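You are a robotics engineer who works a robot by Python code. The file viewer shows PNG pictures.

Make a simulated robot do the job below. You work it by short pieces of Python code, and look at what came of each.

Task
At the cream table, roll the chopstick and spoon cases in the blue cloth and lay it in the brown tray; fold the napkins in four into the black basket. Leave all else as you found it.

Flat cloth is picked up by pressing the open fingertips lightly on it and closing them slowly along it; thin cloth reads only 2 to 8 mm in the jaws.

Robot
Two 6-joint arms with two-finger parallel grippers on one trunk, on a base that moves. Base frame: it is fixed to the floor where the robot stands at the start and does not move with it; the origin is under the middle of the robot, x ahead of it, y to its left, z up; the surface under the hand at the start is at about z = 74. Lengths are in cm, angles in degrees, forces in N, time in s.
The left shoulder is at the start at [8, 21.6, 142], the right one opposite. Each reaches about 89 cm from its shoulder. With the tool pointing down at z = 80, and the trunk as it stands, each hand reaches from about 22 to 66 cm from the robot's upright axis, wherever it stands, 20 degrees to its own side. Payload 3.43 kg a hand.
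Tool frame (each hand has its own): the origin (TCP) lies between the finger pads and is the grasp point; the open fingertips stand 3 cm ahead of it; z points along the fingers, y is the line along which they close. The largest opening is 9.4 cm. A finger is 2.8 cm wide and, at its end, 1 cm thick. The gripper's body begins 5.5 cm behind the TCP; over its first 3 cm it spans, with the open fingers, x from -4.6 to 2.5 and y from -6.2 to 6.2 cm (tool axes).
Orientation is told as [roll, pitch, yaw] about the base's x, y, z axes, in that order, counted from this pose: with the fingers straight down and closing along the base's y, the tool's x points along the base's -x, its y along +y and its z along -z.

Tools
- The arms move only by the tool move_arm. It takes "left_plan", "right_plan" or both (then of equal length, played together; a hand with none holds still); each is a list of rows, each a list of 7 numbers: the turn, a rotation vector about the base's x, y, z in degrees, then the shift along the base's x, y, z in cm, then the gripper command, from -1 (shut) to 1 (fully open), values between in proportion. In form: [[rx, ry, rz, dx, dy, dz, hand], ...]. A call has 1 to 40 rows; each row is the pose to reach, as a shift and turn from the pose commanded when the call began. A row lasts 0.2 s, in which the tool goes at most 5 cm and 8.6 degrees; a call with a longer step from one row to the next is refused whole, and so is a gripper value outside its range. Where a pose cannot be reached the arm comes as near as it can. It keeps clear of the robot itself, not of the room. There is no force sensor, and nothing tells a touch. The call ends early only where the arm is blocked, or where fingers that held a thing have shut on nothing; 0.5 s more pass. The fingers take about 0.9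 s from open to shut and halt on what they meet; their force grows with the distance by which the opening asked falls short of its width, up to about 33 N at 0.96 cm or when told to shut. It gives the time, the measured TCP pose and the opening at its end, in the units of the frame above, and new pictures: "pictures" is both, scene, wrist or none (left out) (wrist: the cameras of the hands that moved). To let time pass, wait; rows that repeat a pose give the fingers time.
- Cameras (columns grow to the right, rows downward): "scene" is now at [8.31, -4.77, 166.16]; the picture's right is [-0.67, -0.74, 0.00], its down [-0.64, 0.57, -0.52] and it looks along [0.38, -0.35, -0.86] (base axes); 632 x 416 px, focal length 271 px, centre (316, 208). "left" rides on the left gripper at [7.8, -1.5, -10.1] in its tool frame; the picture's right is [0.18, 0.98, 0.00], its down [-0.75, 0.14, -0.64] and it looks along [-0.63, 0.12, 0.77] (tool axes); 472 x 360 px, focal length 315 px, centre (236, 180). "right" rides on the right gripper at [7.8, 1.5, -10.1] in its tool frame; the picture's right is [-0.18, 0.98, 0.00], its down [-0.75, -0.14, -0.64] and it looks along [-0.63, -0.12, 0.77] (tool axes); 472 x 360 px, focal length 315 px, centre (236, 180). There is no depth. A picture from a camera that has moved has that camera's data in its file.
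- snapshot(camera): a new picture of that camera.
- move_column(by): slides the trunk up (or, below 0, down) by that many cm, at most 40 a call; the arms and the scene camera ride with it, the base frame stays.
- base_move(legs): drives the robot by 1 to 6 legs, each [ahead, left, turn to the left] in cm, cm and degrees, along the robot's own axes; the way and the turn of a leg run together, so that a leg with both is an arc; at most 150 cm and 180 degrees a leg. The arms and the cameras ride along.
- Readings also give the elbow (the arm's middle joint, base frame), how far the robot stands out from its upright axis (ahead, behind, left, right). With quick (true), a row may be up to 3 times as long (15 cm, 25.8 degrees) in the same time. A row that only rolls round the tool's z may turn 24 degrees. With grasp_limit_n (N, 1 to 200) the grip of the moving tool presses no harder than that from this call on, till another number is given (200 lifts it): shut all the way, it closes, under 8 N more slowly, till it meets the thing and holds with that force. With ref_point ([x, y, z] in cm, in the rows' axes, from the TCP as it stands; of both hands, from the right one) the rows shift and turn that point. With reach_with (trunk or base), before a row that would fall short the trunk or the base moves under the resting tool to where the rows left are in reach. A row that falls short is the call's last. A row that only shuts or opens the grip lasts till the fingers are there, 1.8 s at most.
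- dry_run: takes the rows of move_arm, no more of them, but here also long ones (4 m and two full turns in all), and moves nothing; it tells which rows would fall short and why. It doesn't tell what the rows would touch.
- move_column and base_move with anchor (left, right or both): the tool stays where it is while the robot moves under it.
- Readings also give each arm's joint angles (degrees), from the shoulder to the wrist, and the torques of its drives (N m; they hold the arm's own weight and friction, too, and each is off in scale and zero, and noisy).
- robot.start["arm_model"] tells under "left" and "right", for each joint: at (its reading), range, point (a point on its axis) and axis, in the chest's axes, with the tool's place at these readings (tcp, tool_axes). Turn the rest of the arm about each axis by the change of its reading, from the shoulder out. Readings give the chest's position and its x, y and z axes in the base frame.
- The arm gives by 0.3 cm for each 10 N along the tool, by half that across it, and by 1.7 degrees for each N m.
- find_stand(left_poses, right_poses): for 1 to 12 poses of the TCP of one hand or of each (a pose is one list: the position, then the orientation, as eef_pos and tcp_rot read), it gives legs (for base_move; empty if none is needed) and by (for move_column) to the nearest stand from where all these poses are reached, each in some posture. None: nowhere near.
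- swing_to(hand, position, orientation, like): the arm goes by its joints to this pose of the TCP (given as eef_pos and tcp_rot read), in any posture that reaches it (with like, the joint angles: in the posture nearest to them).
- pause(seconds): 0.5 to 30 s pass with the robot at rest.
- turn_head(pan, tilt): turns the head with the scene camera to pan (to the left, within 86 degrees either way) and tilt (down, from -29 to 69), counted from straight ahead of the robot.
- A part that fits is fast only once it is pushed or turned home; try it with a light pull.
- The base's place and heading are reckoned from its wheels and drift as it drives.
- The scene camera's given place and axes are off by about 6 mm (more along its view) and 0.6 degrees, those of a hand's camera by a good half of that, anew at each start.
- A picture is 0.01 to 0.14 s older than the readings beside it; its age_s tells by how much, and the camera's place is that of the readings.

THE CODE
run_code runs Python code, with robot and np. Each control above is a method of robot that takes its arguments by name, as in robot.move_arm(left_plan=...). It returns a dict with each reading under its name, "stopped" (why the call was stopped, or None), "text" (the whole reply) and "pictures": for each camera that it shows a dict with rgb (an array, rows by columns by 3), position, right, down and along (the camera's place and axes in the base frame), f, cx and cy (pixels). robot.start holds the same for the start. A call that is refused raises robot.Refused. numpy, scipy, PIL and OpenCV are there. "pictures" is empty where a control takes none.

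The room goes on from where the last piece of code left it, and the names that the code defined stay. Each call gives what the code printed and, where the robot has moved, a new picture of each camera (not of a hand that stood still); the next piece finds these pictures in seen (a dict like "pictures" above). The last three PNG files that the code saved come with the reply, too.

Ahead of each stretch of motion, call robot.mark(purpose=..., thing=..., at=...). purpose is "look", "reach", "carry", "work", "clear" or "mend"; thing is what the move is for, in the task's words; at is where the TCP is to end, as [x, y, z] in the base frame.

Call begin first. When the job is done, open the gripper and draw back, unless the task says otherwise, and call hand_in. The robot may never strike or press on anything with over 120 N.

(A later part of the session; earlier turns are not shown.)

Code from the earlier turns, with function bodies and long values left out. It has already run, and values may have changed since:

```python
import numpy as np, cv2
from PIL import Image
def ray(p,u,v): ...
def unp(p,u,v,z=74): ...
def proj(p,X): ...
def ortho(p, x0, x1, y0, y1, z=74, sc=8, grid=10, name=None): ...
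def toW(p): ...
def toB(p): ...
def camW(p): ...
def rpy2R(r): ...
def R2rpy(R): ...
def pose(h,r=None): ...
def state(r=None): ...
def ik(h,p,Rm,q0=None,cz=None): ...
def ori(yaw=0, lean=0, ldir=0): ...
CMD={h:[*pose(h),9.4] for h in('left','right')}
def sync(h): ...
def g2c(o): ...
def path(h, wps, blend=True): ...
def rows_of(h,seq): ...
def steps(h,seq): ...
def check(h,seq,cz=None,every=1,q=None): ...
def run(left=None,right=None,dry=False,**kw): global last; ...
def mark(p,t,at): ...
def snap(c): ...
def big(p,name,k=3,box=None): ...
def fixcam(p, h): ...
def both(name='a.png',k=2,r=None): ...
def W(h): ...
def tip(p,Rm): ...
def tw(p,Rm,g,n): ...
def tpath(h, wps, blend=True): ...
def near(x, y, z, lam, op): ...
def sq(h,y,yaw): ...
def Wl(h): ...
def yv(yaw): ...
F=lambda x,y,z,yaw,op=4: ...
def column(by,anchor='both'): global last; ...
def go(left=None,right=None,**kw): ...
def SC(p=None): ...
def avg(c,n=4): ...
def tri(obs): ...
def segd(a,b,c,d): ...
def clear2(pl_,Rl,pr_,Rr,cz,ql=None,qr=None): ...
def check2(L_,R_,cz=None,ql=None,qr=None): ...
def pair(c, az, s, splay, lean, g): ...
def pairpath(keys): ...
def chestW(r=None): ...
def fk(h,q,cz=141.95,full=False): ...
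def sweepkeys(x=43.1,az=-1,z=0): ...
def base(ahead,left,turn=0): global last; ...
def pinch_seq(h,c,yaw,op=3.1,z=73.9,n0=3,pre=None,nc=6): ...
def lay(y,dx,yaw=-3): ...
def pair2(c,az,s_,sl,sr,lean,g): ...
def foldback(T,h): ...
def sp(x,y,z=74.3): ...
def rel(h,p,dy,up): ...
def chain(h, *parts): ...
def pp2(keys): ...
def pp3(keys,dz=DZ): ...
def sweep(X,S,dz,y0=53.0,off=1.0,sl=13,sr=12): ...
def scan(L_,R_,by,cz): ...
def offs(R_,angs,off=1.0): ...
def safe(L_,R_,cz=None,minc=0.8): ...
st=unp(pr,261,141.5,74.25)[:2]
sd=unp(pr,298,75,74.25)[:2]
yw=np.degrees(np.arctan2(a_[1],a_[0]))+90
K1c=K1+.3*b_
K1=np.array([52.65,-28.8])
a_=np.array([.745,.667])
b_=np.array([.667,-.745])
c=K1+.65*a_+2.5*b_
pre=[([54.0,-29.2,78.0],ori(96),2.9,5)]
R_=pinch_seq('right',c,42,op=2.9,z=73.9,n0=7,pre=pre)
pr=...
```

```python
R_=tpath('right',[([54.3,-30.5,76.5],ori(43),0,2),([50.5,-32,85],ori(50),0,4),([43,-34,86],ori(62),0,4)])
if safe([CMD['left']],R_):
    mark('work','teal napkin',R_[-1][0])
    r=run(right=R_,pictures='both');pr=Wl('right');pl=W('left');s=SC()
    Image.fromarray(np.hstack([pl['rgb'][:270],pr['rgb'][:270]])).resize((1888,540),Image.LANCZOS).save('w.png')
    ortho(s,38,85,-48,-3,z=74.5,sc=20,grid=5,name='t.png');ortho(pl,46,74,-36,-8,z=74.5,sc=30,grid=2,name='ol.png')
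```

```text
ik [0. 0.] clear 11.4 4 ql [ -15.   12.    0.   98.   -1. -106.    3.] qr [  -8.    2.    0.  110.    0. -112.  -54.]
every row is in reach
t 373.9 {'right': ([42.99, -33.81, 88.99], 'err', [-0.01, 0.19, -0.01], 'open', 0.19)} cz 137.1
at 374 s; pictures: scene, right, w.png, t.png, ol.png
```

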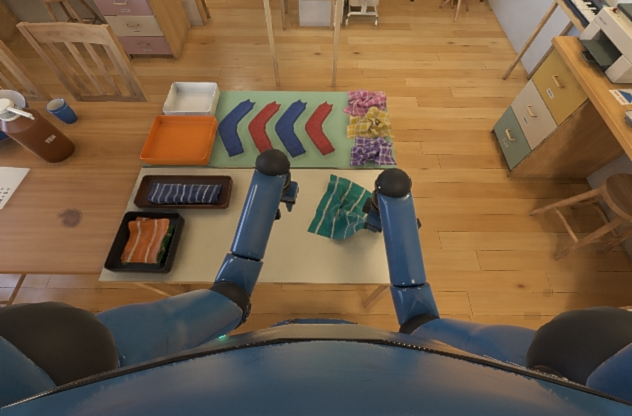

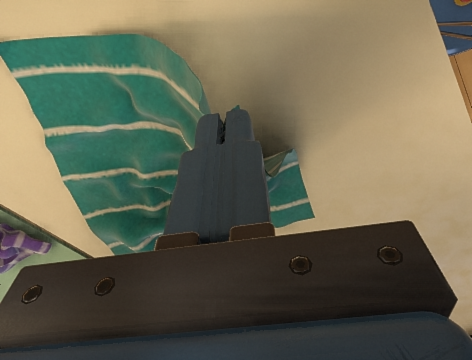

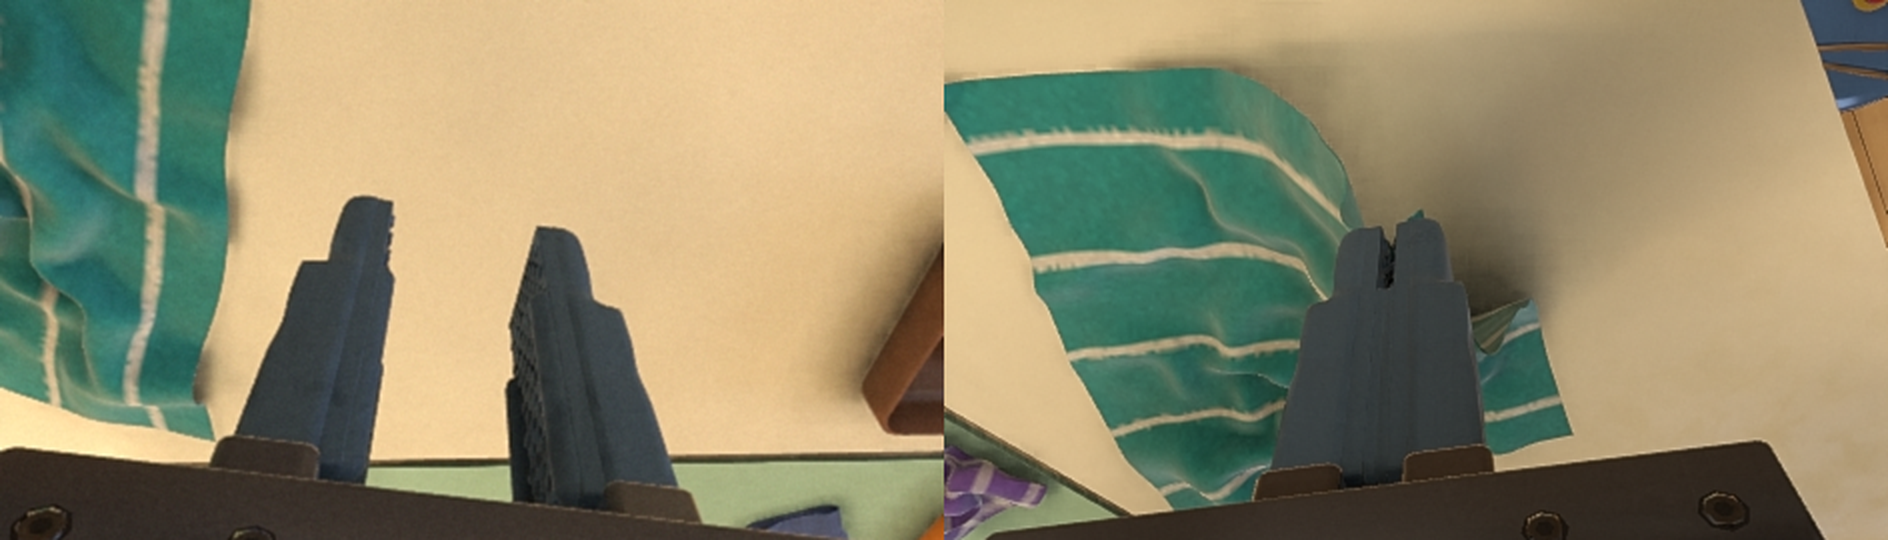

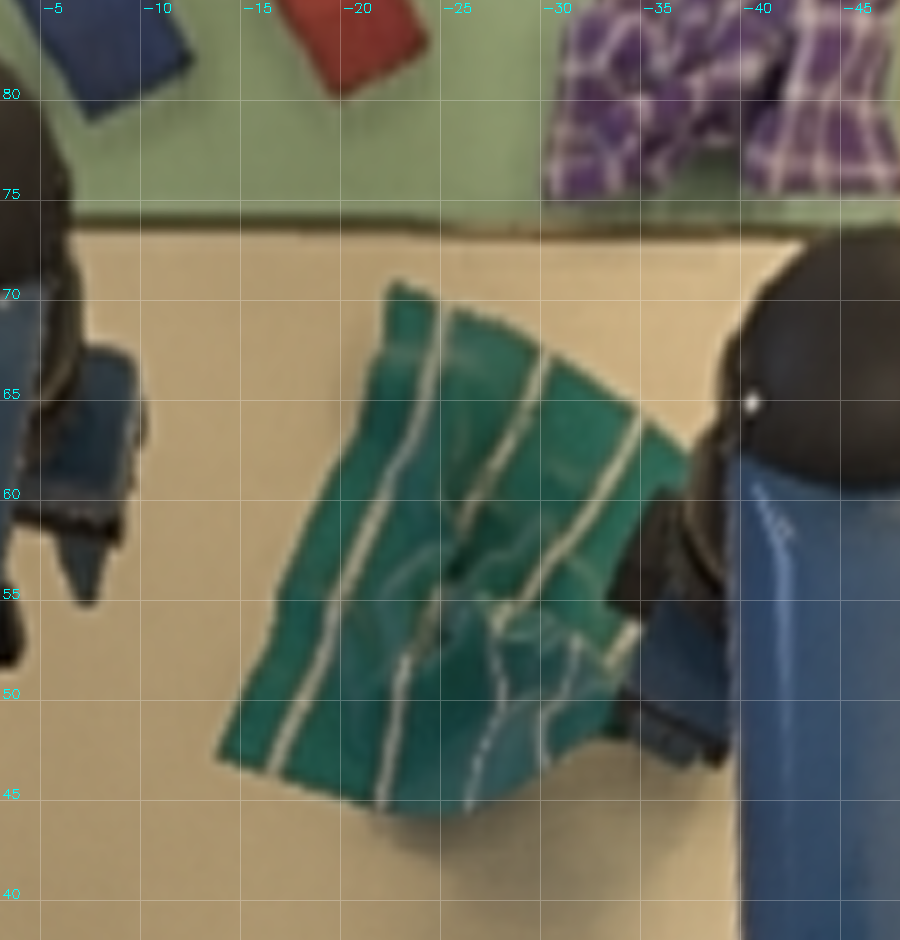

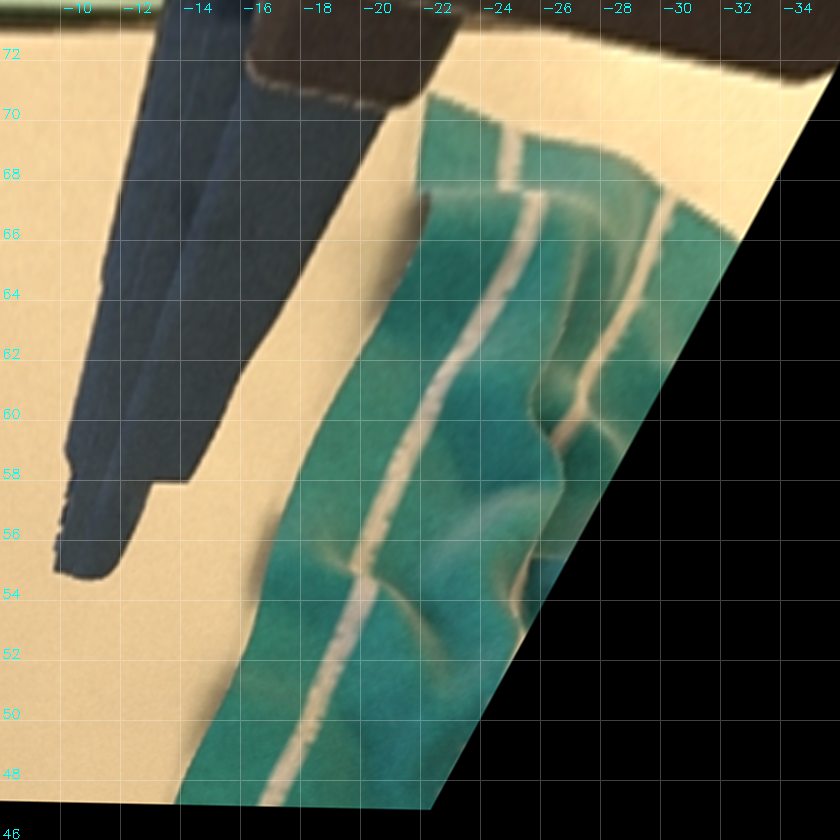

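```python
print(np.round(unp(pr,314,217.5,74.25),2))
K2=np.array([46.8,-13.8]);b2=np.array([.915,-.40]);a2=np.array([-.40,-.915])
c=K2+2.5*b2+.65*a2
L_=tpath('left',[([49.5,-11,83],ori(-62),2.9,6),([*c,77.6],ori(-114),2.9,7)])
if safe(L_,[CMD['right']]):
    mark('reach','teal napkin',[*c,76.9])
    r=run(left=L_,pictures='wrist');pl=Wl('left');big(pl,'a.png',3,(0,0,472,250))
    ortho(pl,42,58,-24,-8,z=74.25,sc=50,grid=1,name='ol.png')
```

```text
[ 47.08 -13.52  74.25]
ik [0. 0.] clear 10.2 12 ql [-25.  16.   0.  77.  -0. -93. -88.] qr [  -8.    2.    0.  110.    0. -112.  -54.]
every row is in reach
t 377.2 {'left': ([48.79, -15.22, 80.56], 'err', [-0.03, 0.17, -0.04], 'open', 3.04)} cz 137.1
at 377 s; pictures: scene, left, a.png, ol.png
```

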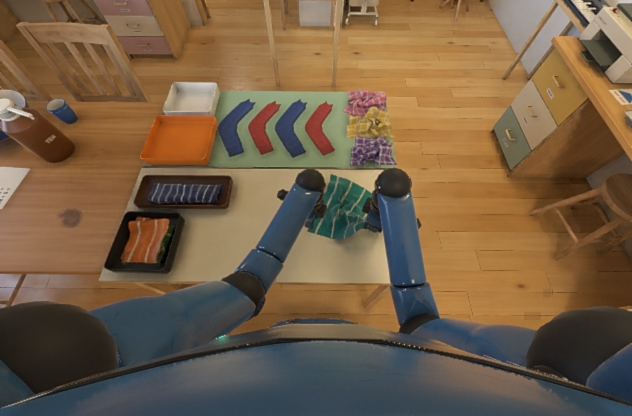

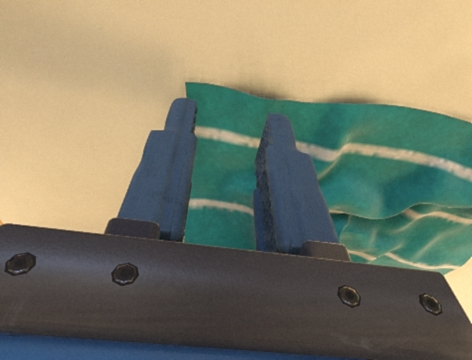

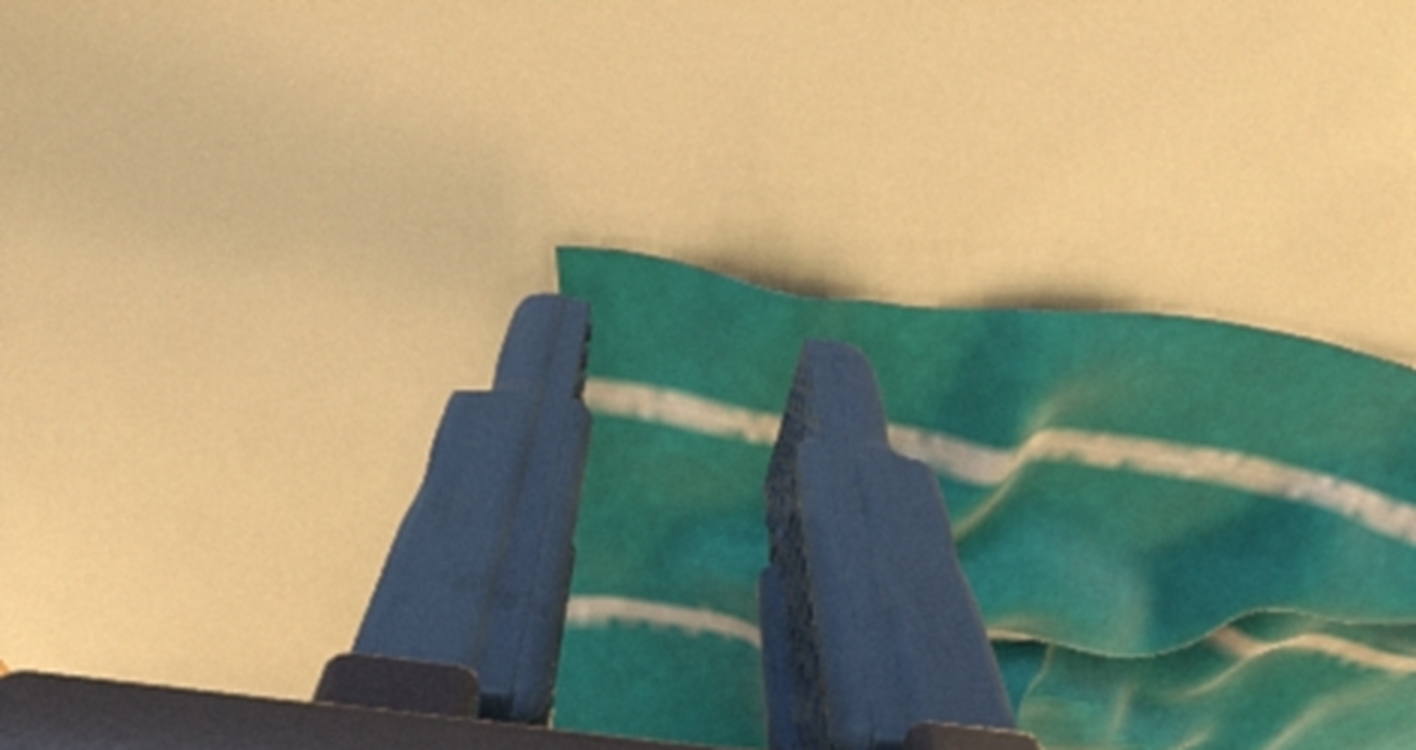

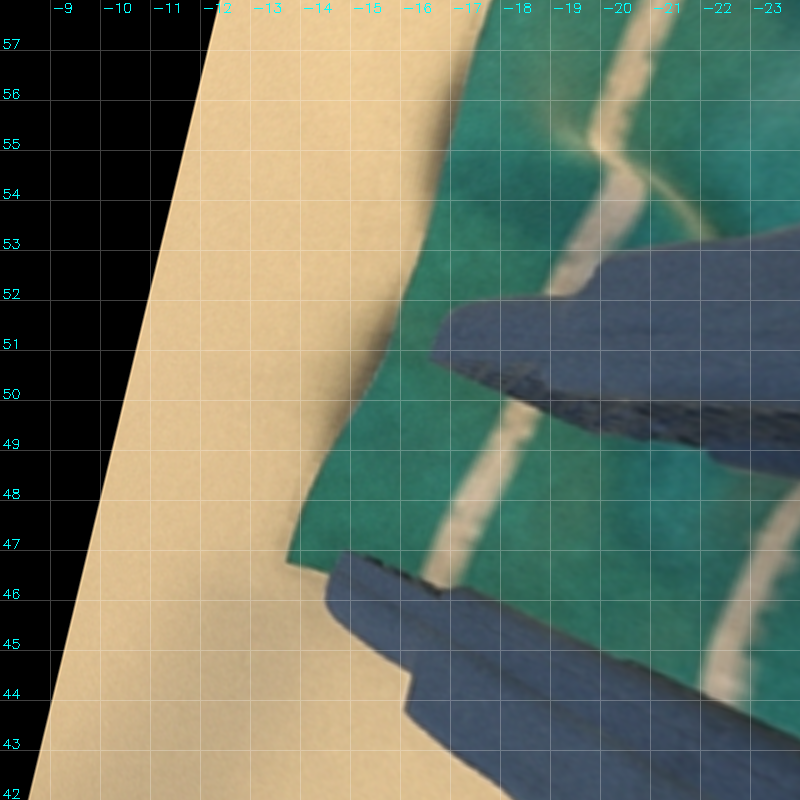

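```python
c=np.array([48.9,-15.55])
L_=pinch_seq('left',c,-113,op=2.9,z=73.9,n0=2)
mark('reach','teal napkin',[*c,76.9])
r=go(left=L_,pictures='wrist');pl=Wl('left');big(pl,'a.png',3,(0,0,472,250))
for cz,lean in ((142.9,-24),(142.9,-15),(146,-10),(148,-5)):
  for x in (36,39):
    Rl=ori(-90,lean);Rr=ori(90,lean)
    ql,el,qr,er,d=clear2(tip(np.array([x,4.2,100.5]),Rl),Rl,tip(np.array([x,-22.2,100.5]),Rr),Rr,cz)
    print(cz,lean,x,round(el,2),round(er,2),np.round(ql),np.round(qr))
```

```text
left rows 10 max step (np.float64(1.45), np.float64(0.5)) unreachable [] q end [-26.  17.   0.  68.  -0. -85. -87.]
t 399.3 {'left': ([48.93, -15.37, 77.12], 'err', [0.03, 0.18, 0.24], 'open', 0.19)} cz 137.1
142.9 -24 36 0.0 0.0 [  0. -22.   0. 145.  -0. -99. -90.] [ -42.  -10.    0.  136.  -16. -106.  -56.]
142.9 -24 39 0.0 0.0 [   0.  -16.    0.  141.   -0. -100.  -90.] [ -38.   -7.    0.  132.  -15. -106.  -59.]
142.9 -15 36 0.0 0.23 [   0.  -14.    0.  142.   -0. -112.  -90.] [ -37.   -5.    0.  133.  -10. -115.  -59.]
142.9 -15 39 0.0 0.0 [   0.   -9.    0.  137.   -0. -113.  -90.] [ -34.   -1.    0.  129.   -9. -115.  -61.]
146 -10 36 0.0 0.0 [   0.  -13.    0.  135.   -0. -112.  -90.] [ -35.   -5.    0.  127.   -6. -114.  -59.]
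146 -10 39 0.0 0.0 [   0.   -8.    0.  131.   -0. -113.  -90.] [ -32.   -1.    0.  123.   -6. -114.  -61.]
148 -5 36 0.0 0.0 [   0.  -11.    0.  130.   -0. -114.  -90.] [ -33.   -3.    0.  122.   -3. -115.  -59.]
148 -5 39 0.0 0.0 [   0.   -6.    0.  126.   -0. -114.  -90.] [ -30.    1.    0.  118.   -3. -114.  -62.]
at 399 s; pictures: scene, left, a.png
```

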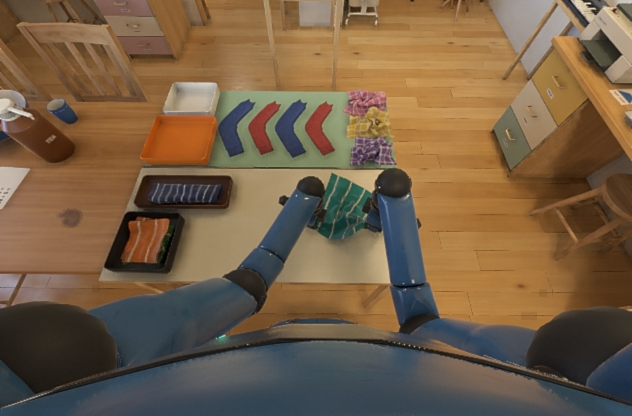

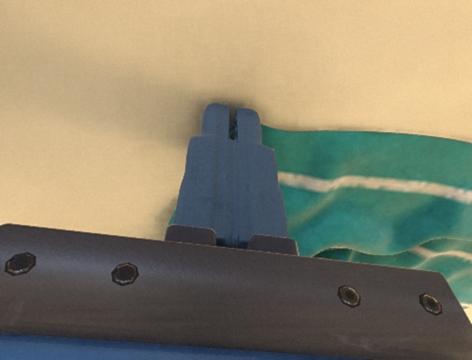

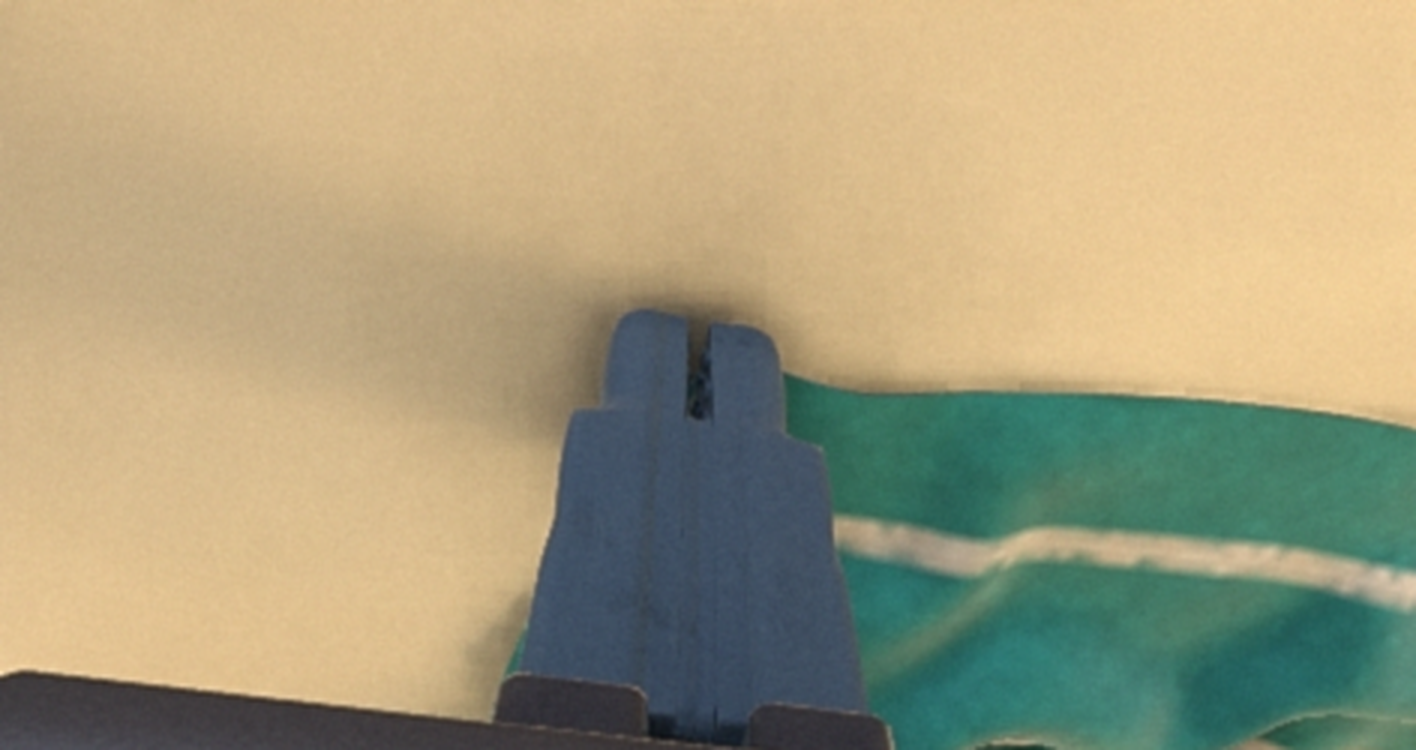

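```python
yc=-9.2;HW=12.9
mark('work','teal napkin',[37.3,yc+HW,104.4])
column(8.9,anchor=None)
for h in CMD: CMD[h][2]=0
L_=tpath('left',[([44,-6,94],ori(-101,-7),0,5),([38,yc+HW,101.5],ori(-90,-14),0,6)])
R_=tpath('right',[([41,-28.5,98],ori(75,-8),0,5),([38,yc-HW,101.5],ori(90,-14),0,6)])
print([round(float(np.linalg.norm((a[0]+3*a[1][:,2])-(b[0]+3*b[1][:,2]))),1) for a,b in zip(L_,R_)])
if safe(L_,R_):
    r=run(L_,R_,pictures='both');pl=Wl('left');pr=Wl('right');both('w.png');s=SC();big(s,'s.png',4,(180,150,440,320))
```

```text
column [4.68, -48.8, 145.98] None [array([0.05, 0.21, 8.82]), array([0.  , 0.14, 8.82])]
[22.5, 22.4, 22.4, 22.7, 23.0, 23.5, 23.9, 24.4, 24.9, 25.4, 25.8]
ik [0. 0.] clear 10.6 0 ql [  -1.  -12.    0.  136.   -0. -110.  -89.] qr [ -35.   -4.    0.  128.   -8. -112.  -60.]
every row is in reach
t 403.7 {'left': ([37.11, 3.76, 104.48], 'err', [-0.17, 0.06, 0.07], 'open', 0.19), 'right': ([37.22, -22.01, 104.52], 'err', [-0.06, 0.09, 0.11], 'open', 0.19)} cz 145.98
at 404 s; pictures: scene, right, left, w.png, s.png
```

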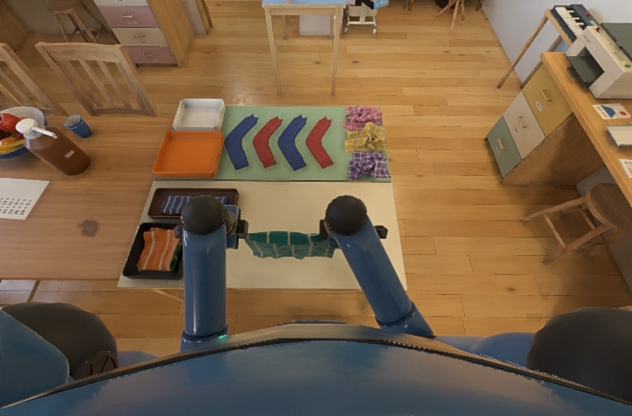

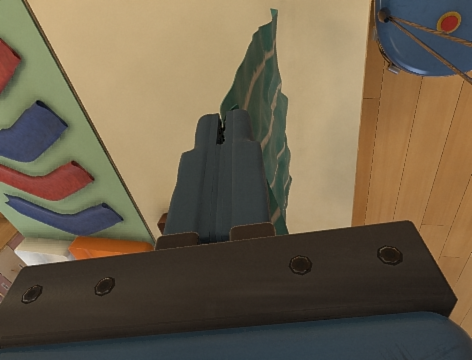

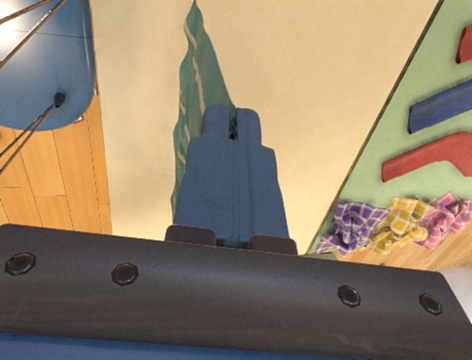

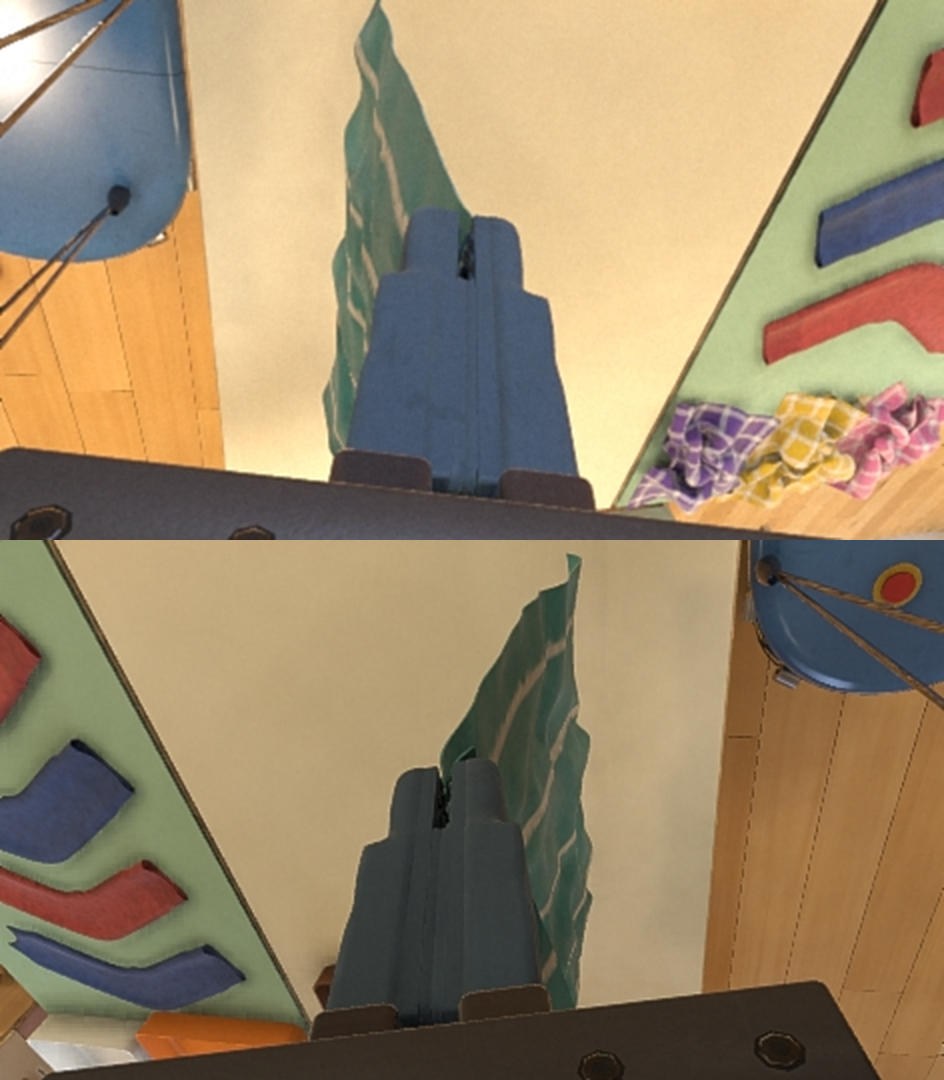

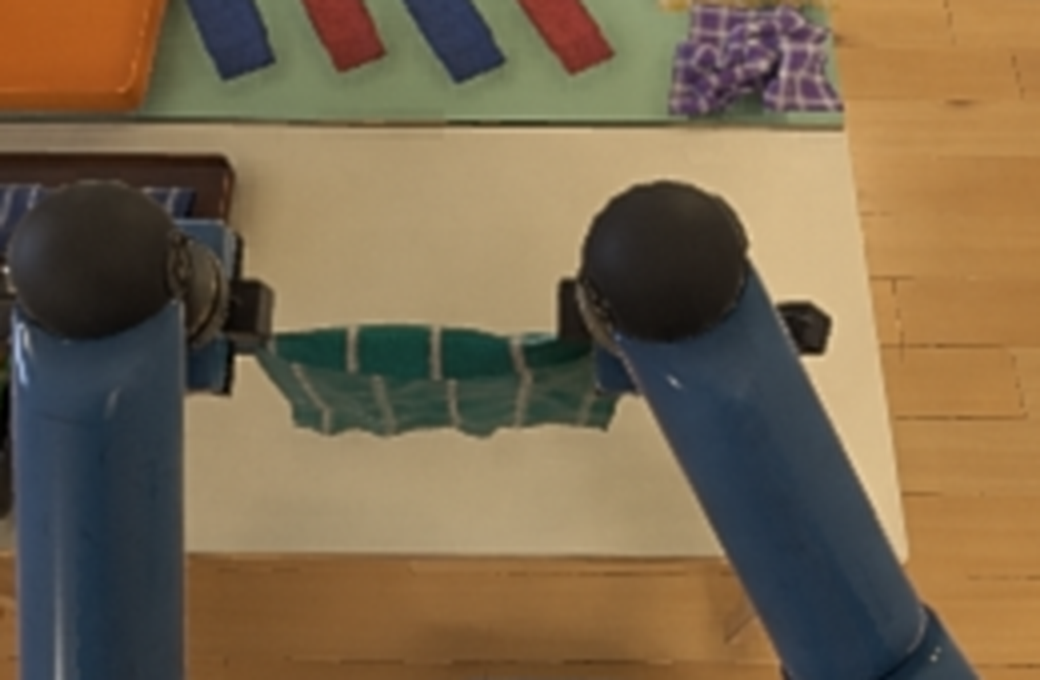

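```python
print(tri([(pl,189.5,0),(s,254.5,256.8)]))
print(tri([(pr,289,8),(s,332,257.5)]))
print('hem mid',[np.round(unp(s,180+437/4,150+379/4,z),1) for z in (98,99,100,101)])
print('crest mid',[np.round(unp(s,180+434/4,150+326/4,z),1) for z in (100,101,102)])
print('low mid',[np.round(unp(s,180+456/4,150+427/4,z),1) for z in (75,76,77)])
```

```text
(array([39.11,  4.54, 79.34]), [array([2. , 1.3]), array([-0.3,  0.6])])
(array([ 37.48, -22.29,  82.71]), [array([-4.9,  4.5]), array([0.9, 1.4])])
hem mid [array([36.8, -9.2, 98. ]), array([36.5, -9.3, 99. ]), array([ 36.1,  -9.4, 100. ]), array([ 35.7,  -9.5, 101. ])]
crest mid [array([ 40. ,  -9.1, 100. ]), array([ 39.6,  -9.2, 101. ]), array([ 39.1,  -9.3, 102. ])]
low mid [array([40.7, -8.8, 75. ]), array([40.4, -8.9, 76. ]), array([40.1, -8.9, 77. ])]
at 404 s; pictures: none, as the robot has not moved
```

```python
def two(keys,hw=None):
    # keys: (x,z,lean,n)
    hw=hw or HW
    L_=tpath('left',[([x,yc+hw,z],ori(-90,ln),0,n) for x,z,ln,n in keys])
    R_=tpath('right',[([x,yc-hw,z],ori(90,ln),0,n) for x,z,ln,n in keys])
    return L_,R_
L_,R_=two([(36.3,99.6,-12,3),(38.2,97.9,-10,2),(41,95.6,-8,2),(45,91.5,-8,3),(49,87.2,-8,3)],13.05)
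if safe(L_,R_):
    mark('work','teal napkin',L_[-1][0])
    r=run(L_,R_,pictures='both');pl=Wl('left');pr=Wl('right');both('w.png');s=SC();ortho(s,30,65,-32,14,z=74.3,sc=20,grid=5,name='o.png')
```

```text
ik [0. 0.] clear 16.5 0 ql [ -0.   4.   0.  94.  -0. -89. -89.] qr [-24.   9.   0.  86.  -3. -89. -67.]
every row is in reach
t 408.8 {'left': ([48.49, 3.84, 90.19], 'err', [-0.09, -0.01, 0.02], 'open', 0.19), 'right': ([48.57, -22.24, 90.31], 'err', [-0.01, 0.01, 0.14], 'open', 0.19)} cz 145.98
at 409 s; pictures: scene, right, left, w.png, o.png
```

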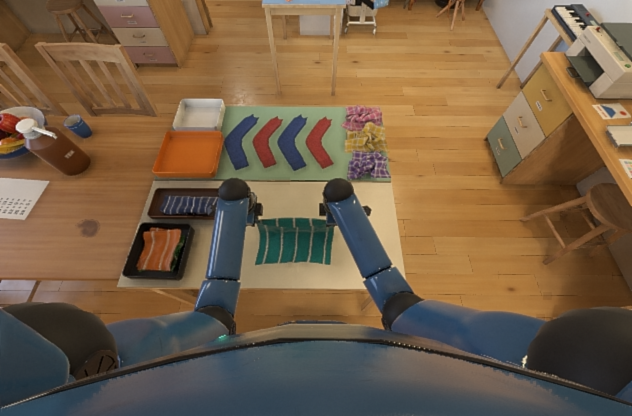

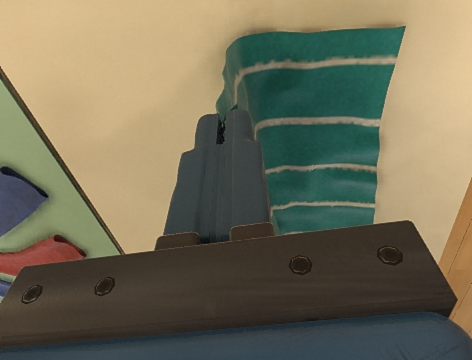

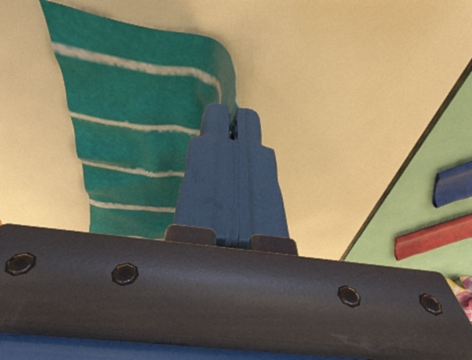

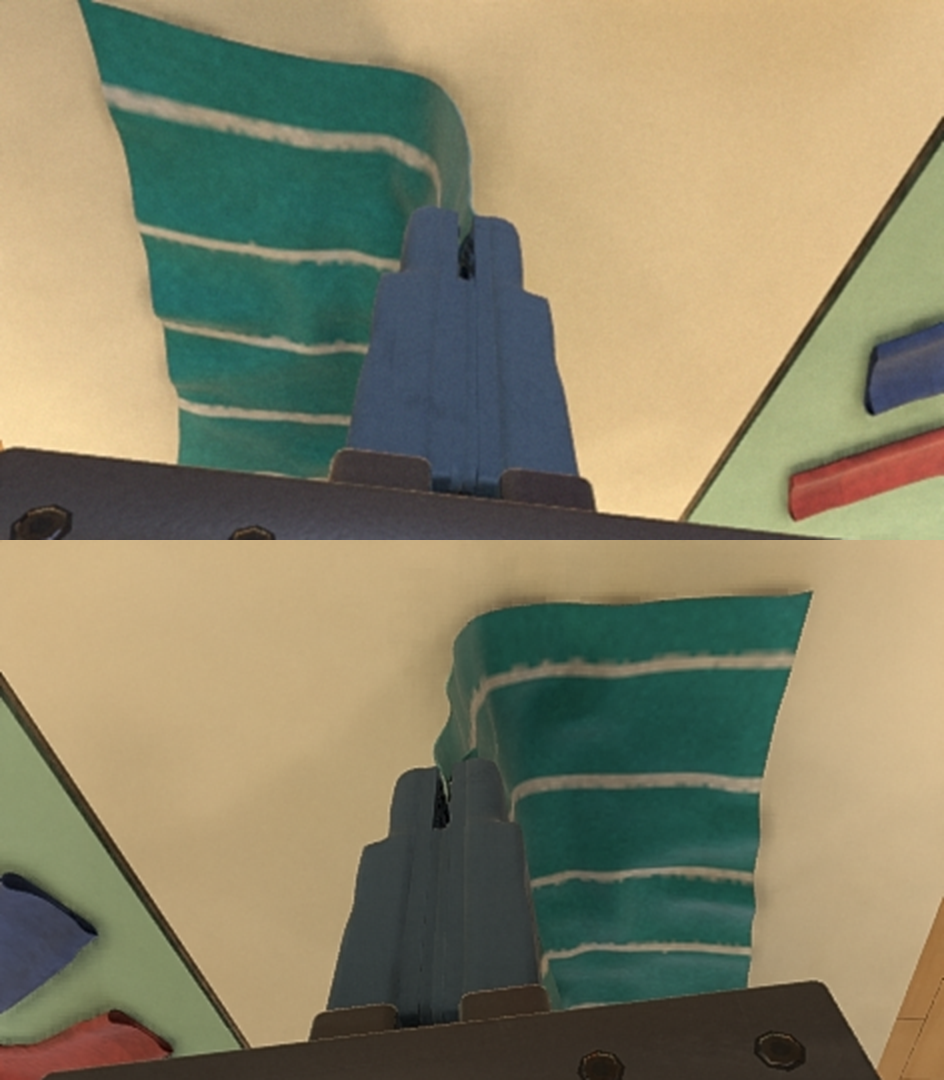

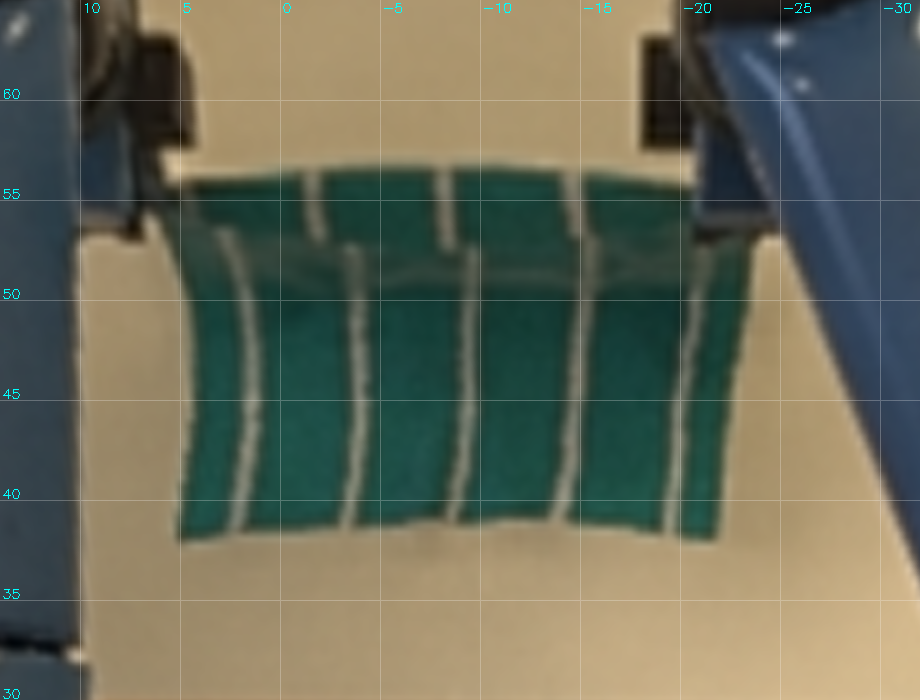

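```python
Cc=unp(pl,39.5,-1,74.25);Dc=unp(pr,405.8,25.8,74.25);print(np.round(Cc,2),np.round(Dc,2))
def on_y(p,u,v,y):
    d=ray(p,u,v);o=np.array(p['position']);return o+d*(y-o[1])/d[1]
print([np.round(unp(pl,u/2,v/2,74.3),1).tolist() for u,v in((200,33),(300,58),(380,68),(420,76))])
print([np.round(unp(pr,u/2,(v-540)/2,74.3),1).tolist() for u,v in((700,598),(600,604),(510,606),(475,616))])
for y in (4.0,4.4):print([np.round(on_y(pl,u/2,v/2,y),1).tolist() for u,v in((420,76),(450,100),(466,135),(471,180),(472,212))])
for y in (-22.5,-22.9):print([np.round(on_y(pr,u/2,(v-540)/2,y),1).tolist() for u,v in((475,616),(455,642),(448,690),(435,745))])
ortho(pl,34,56,-14,8,z=74.25,sc=36,grid=2,name='ol.png');ortho(pr,34,56,-26,-4,z=74.25,sc=36,grid=2,name='or.png')
```

```text
[37.31  4.98 74.25] [ 37.89 -21.61  74.25]
[[41.1, 4.5, 74.3], [44.6, 4.2, 74.3], [47.5, 4.2, 74.3], [49.1, 4.2, 74.3]]
[[41.7, -22.0, 74.3], [45.3, -22.3, 74.3], [48.7, -22.8, 74.3], [50.1, -22.6, 74.3]]
[[49.2, 4.0, 73.7], [50.1, 4.0, 76.1], [50.3, 4.0, 79.4], [49.9, 4.0, 82.9], [49.7, 4.0, 84.9]]
[[49.0, 4.4, 75.1], [49.9, 4.4, 77.4], [50.0, 4.4, 80.5], [49.7, 4.4, 83.8], [49.5, 4.4, 85.7]]
[[50.2, -22.5, 73.9], [50.6, -22.5, 76.7], [50.1, -22.5, 81.1], [49.8, -22.5, 84.8]]
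[[49.9, -22.9, 75.3], [50.3, -22.9, 77.9], [49.8, -22.9, 82.1], [49.6, -22.9, 85.6]]
at 409 s; pictures: ol.png, or.png
```

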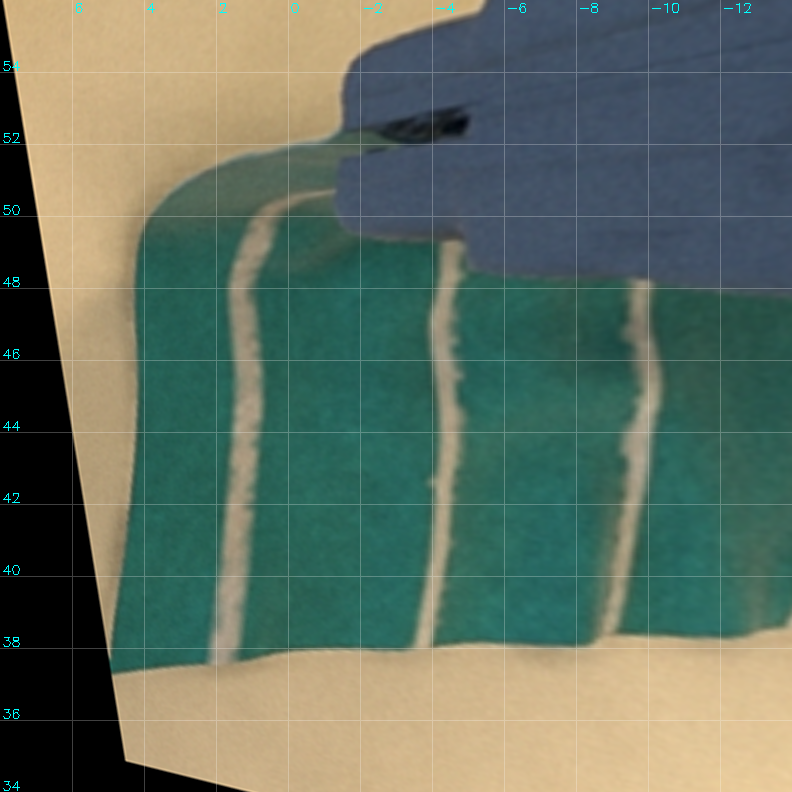

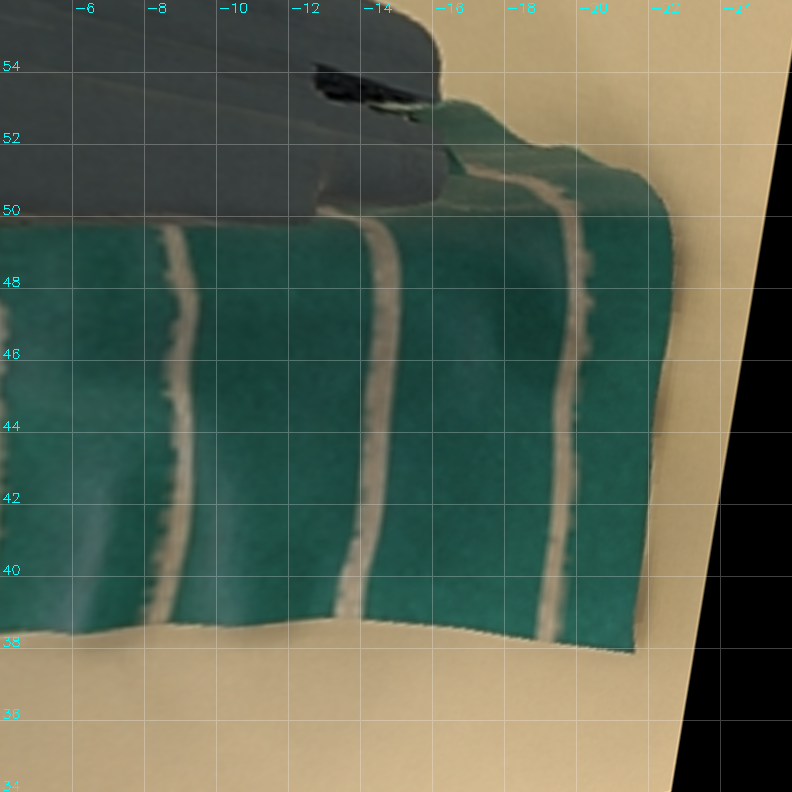

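```python
def two2(keys):
    # keys: (x,yc,z,lean,hw,n)
    L_=tpath('left',[([x,y+hw,z],ori(-90,ln),0,n) for x,y,z,ln,hw,n in keys])
    R_=tpath('right',[([x,y-hw,z],ori(90,ln),0,n) for x,y,z,ln,hw,n in keys])
    return L_,R_
L_,R_=two2([(51.0,-9.2,84.3,-8,13.05,3),(48.3,-9.0,82.9,-8,13.05,2),(44.9,-8.7,80.2,-6,13.05,3),(42.4,-8.5,77.9,-3,13.05,2),(41.2,-8.45,77.0,0,13.05,2)])
if safe(L_,R_):
    mark('work','teal napkin',L_[-1][0])
    r=run(L_,R_,pictures='both');pl=Wl('left');pr=Wl('right');both('w.png');s=SC();ortho(s,30,60,-30,12,z=74.3,sc=22,grid=5,name='o.png')
```

```text
ik [0. 0.] clear 16.7 4 ql [  1.  -2.   0.  81.  -0. -80. -91.] qr [-28.   6.   0.  73.   0. -79. -63.]
every row is in reach
t 411.9 {'left': ([41.18, 4.57, 80.07], 'err', [-0.02, -0.03, 0.07], 'open', 0.19), 'right': ([41.2, -21.48, 80.11], 'err', [0.0, 0.02, 0.11], 'open', 0.19)} cz 145.98
at 412 s; pictures: scene, right, left, w.png, o.png
```

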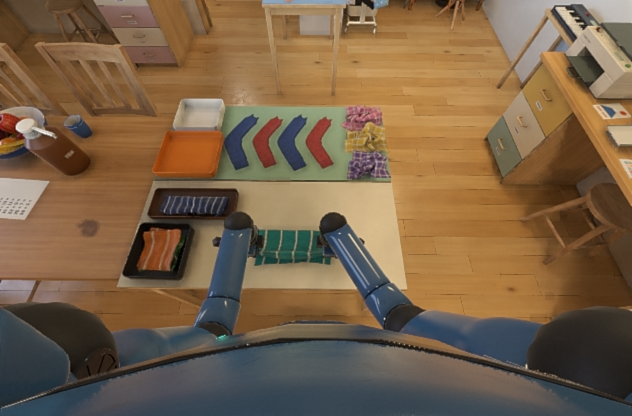

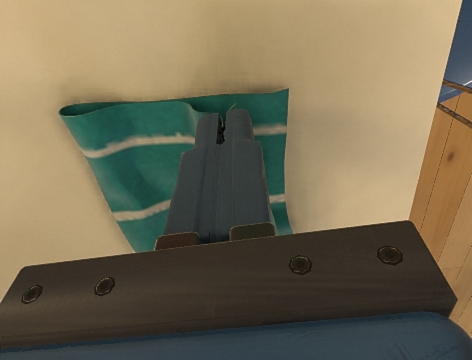

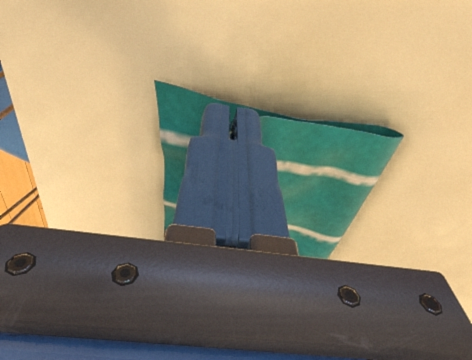

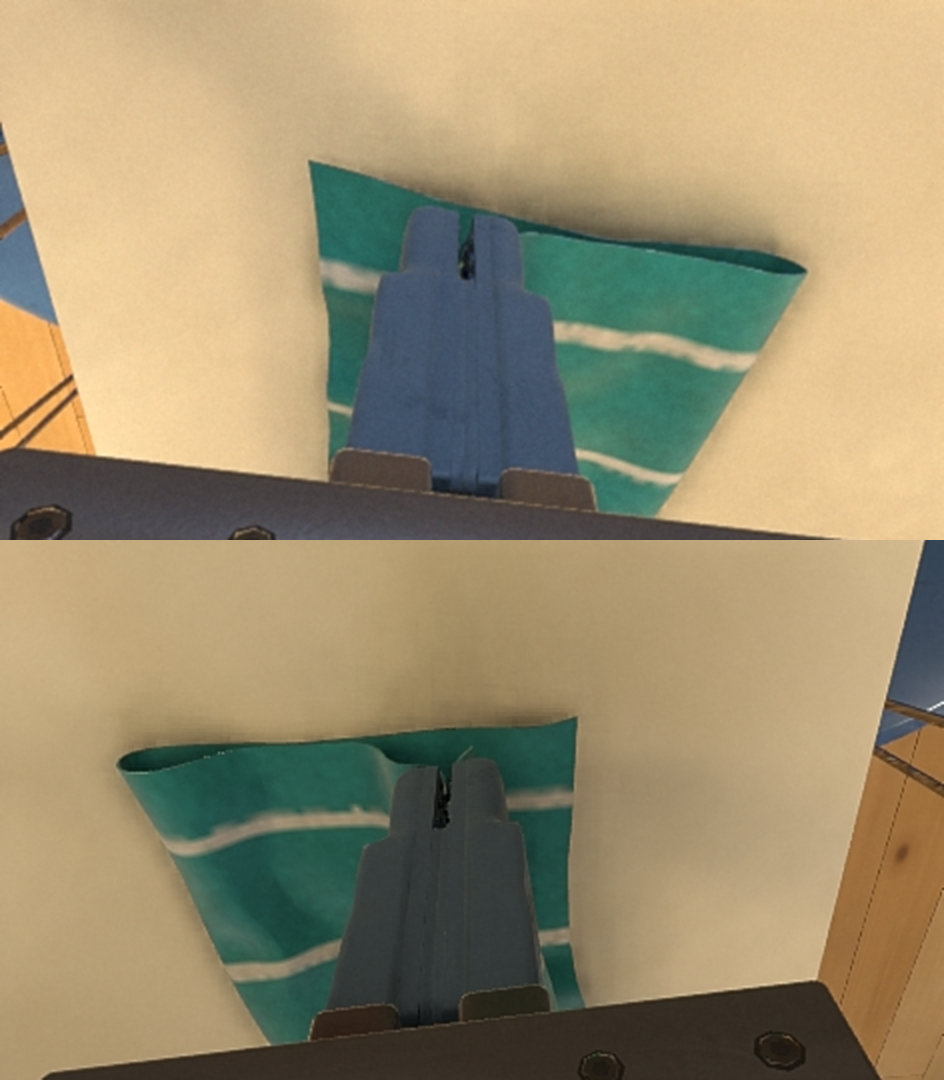

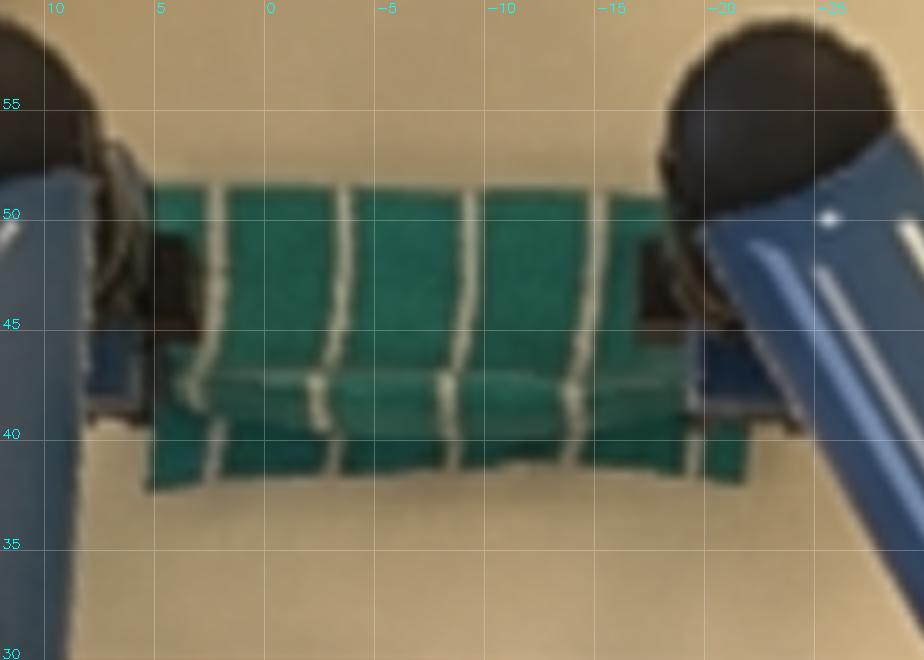

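```python
def rel2(h,y,yaw,up):
    return chain(h,([([40.8,y,75.3],None,0,2),([40.7,y,74.12],None,0,2)],True),
                 ([([39.35,y,74.08],None,2.8,5),([39.33,y,74.1],None,2.8,1),([39.3,y,76.0],None,2.8,2),up],False))
L_=rel2('left',4.5,-90,([39.5,7,82.5],ori(-66,-3),3.5,3))
R_=rel2('right',-21.5,90,([42,-23,82.5],ori(114),3.5,3))
if safe(L_,R_):
    mark('clear','teal napkin',L_[-1][0])
    r=run(L_,R_,pictures='both');pl=Wl('left');pr=Wl('right');both('w.png');s=SC();ortho(s,30,60,-30,12,z=74.3,sc=22,grid=5,name='o.png')
```

```text
ik [0. 0.] clear 16.6 8 ql [  5.  -8.   0.  98.   0. -87. -71.] qr [-25.   4.   0.  85.   0. -89. -89.]
every row is in reach
t 415.7 {'left': ([39.33, 7.0, 85.48], 'err', [-0.01, 0.0, -0.02], 'open', 3.61), 'right': ([42.05, -23.0, 85.54], 'err', [0.05, 0.0, 0.04], 'open', 3.53)} cz 145.98
at 416 s; pictures: scene, right, left, w.png, o.png
```

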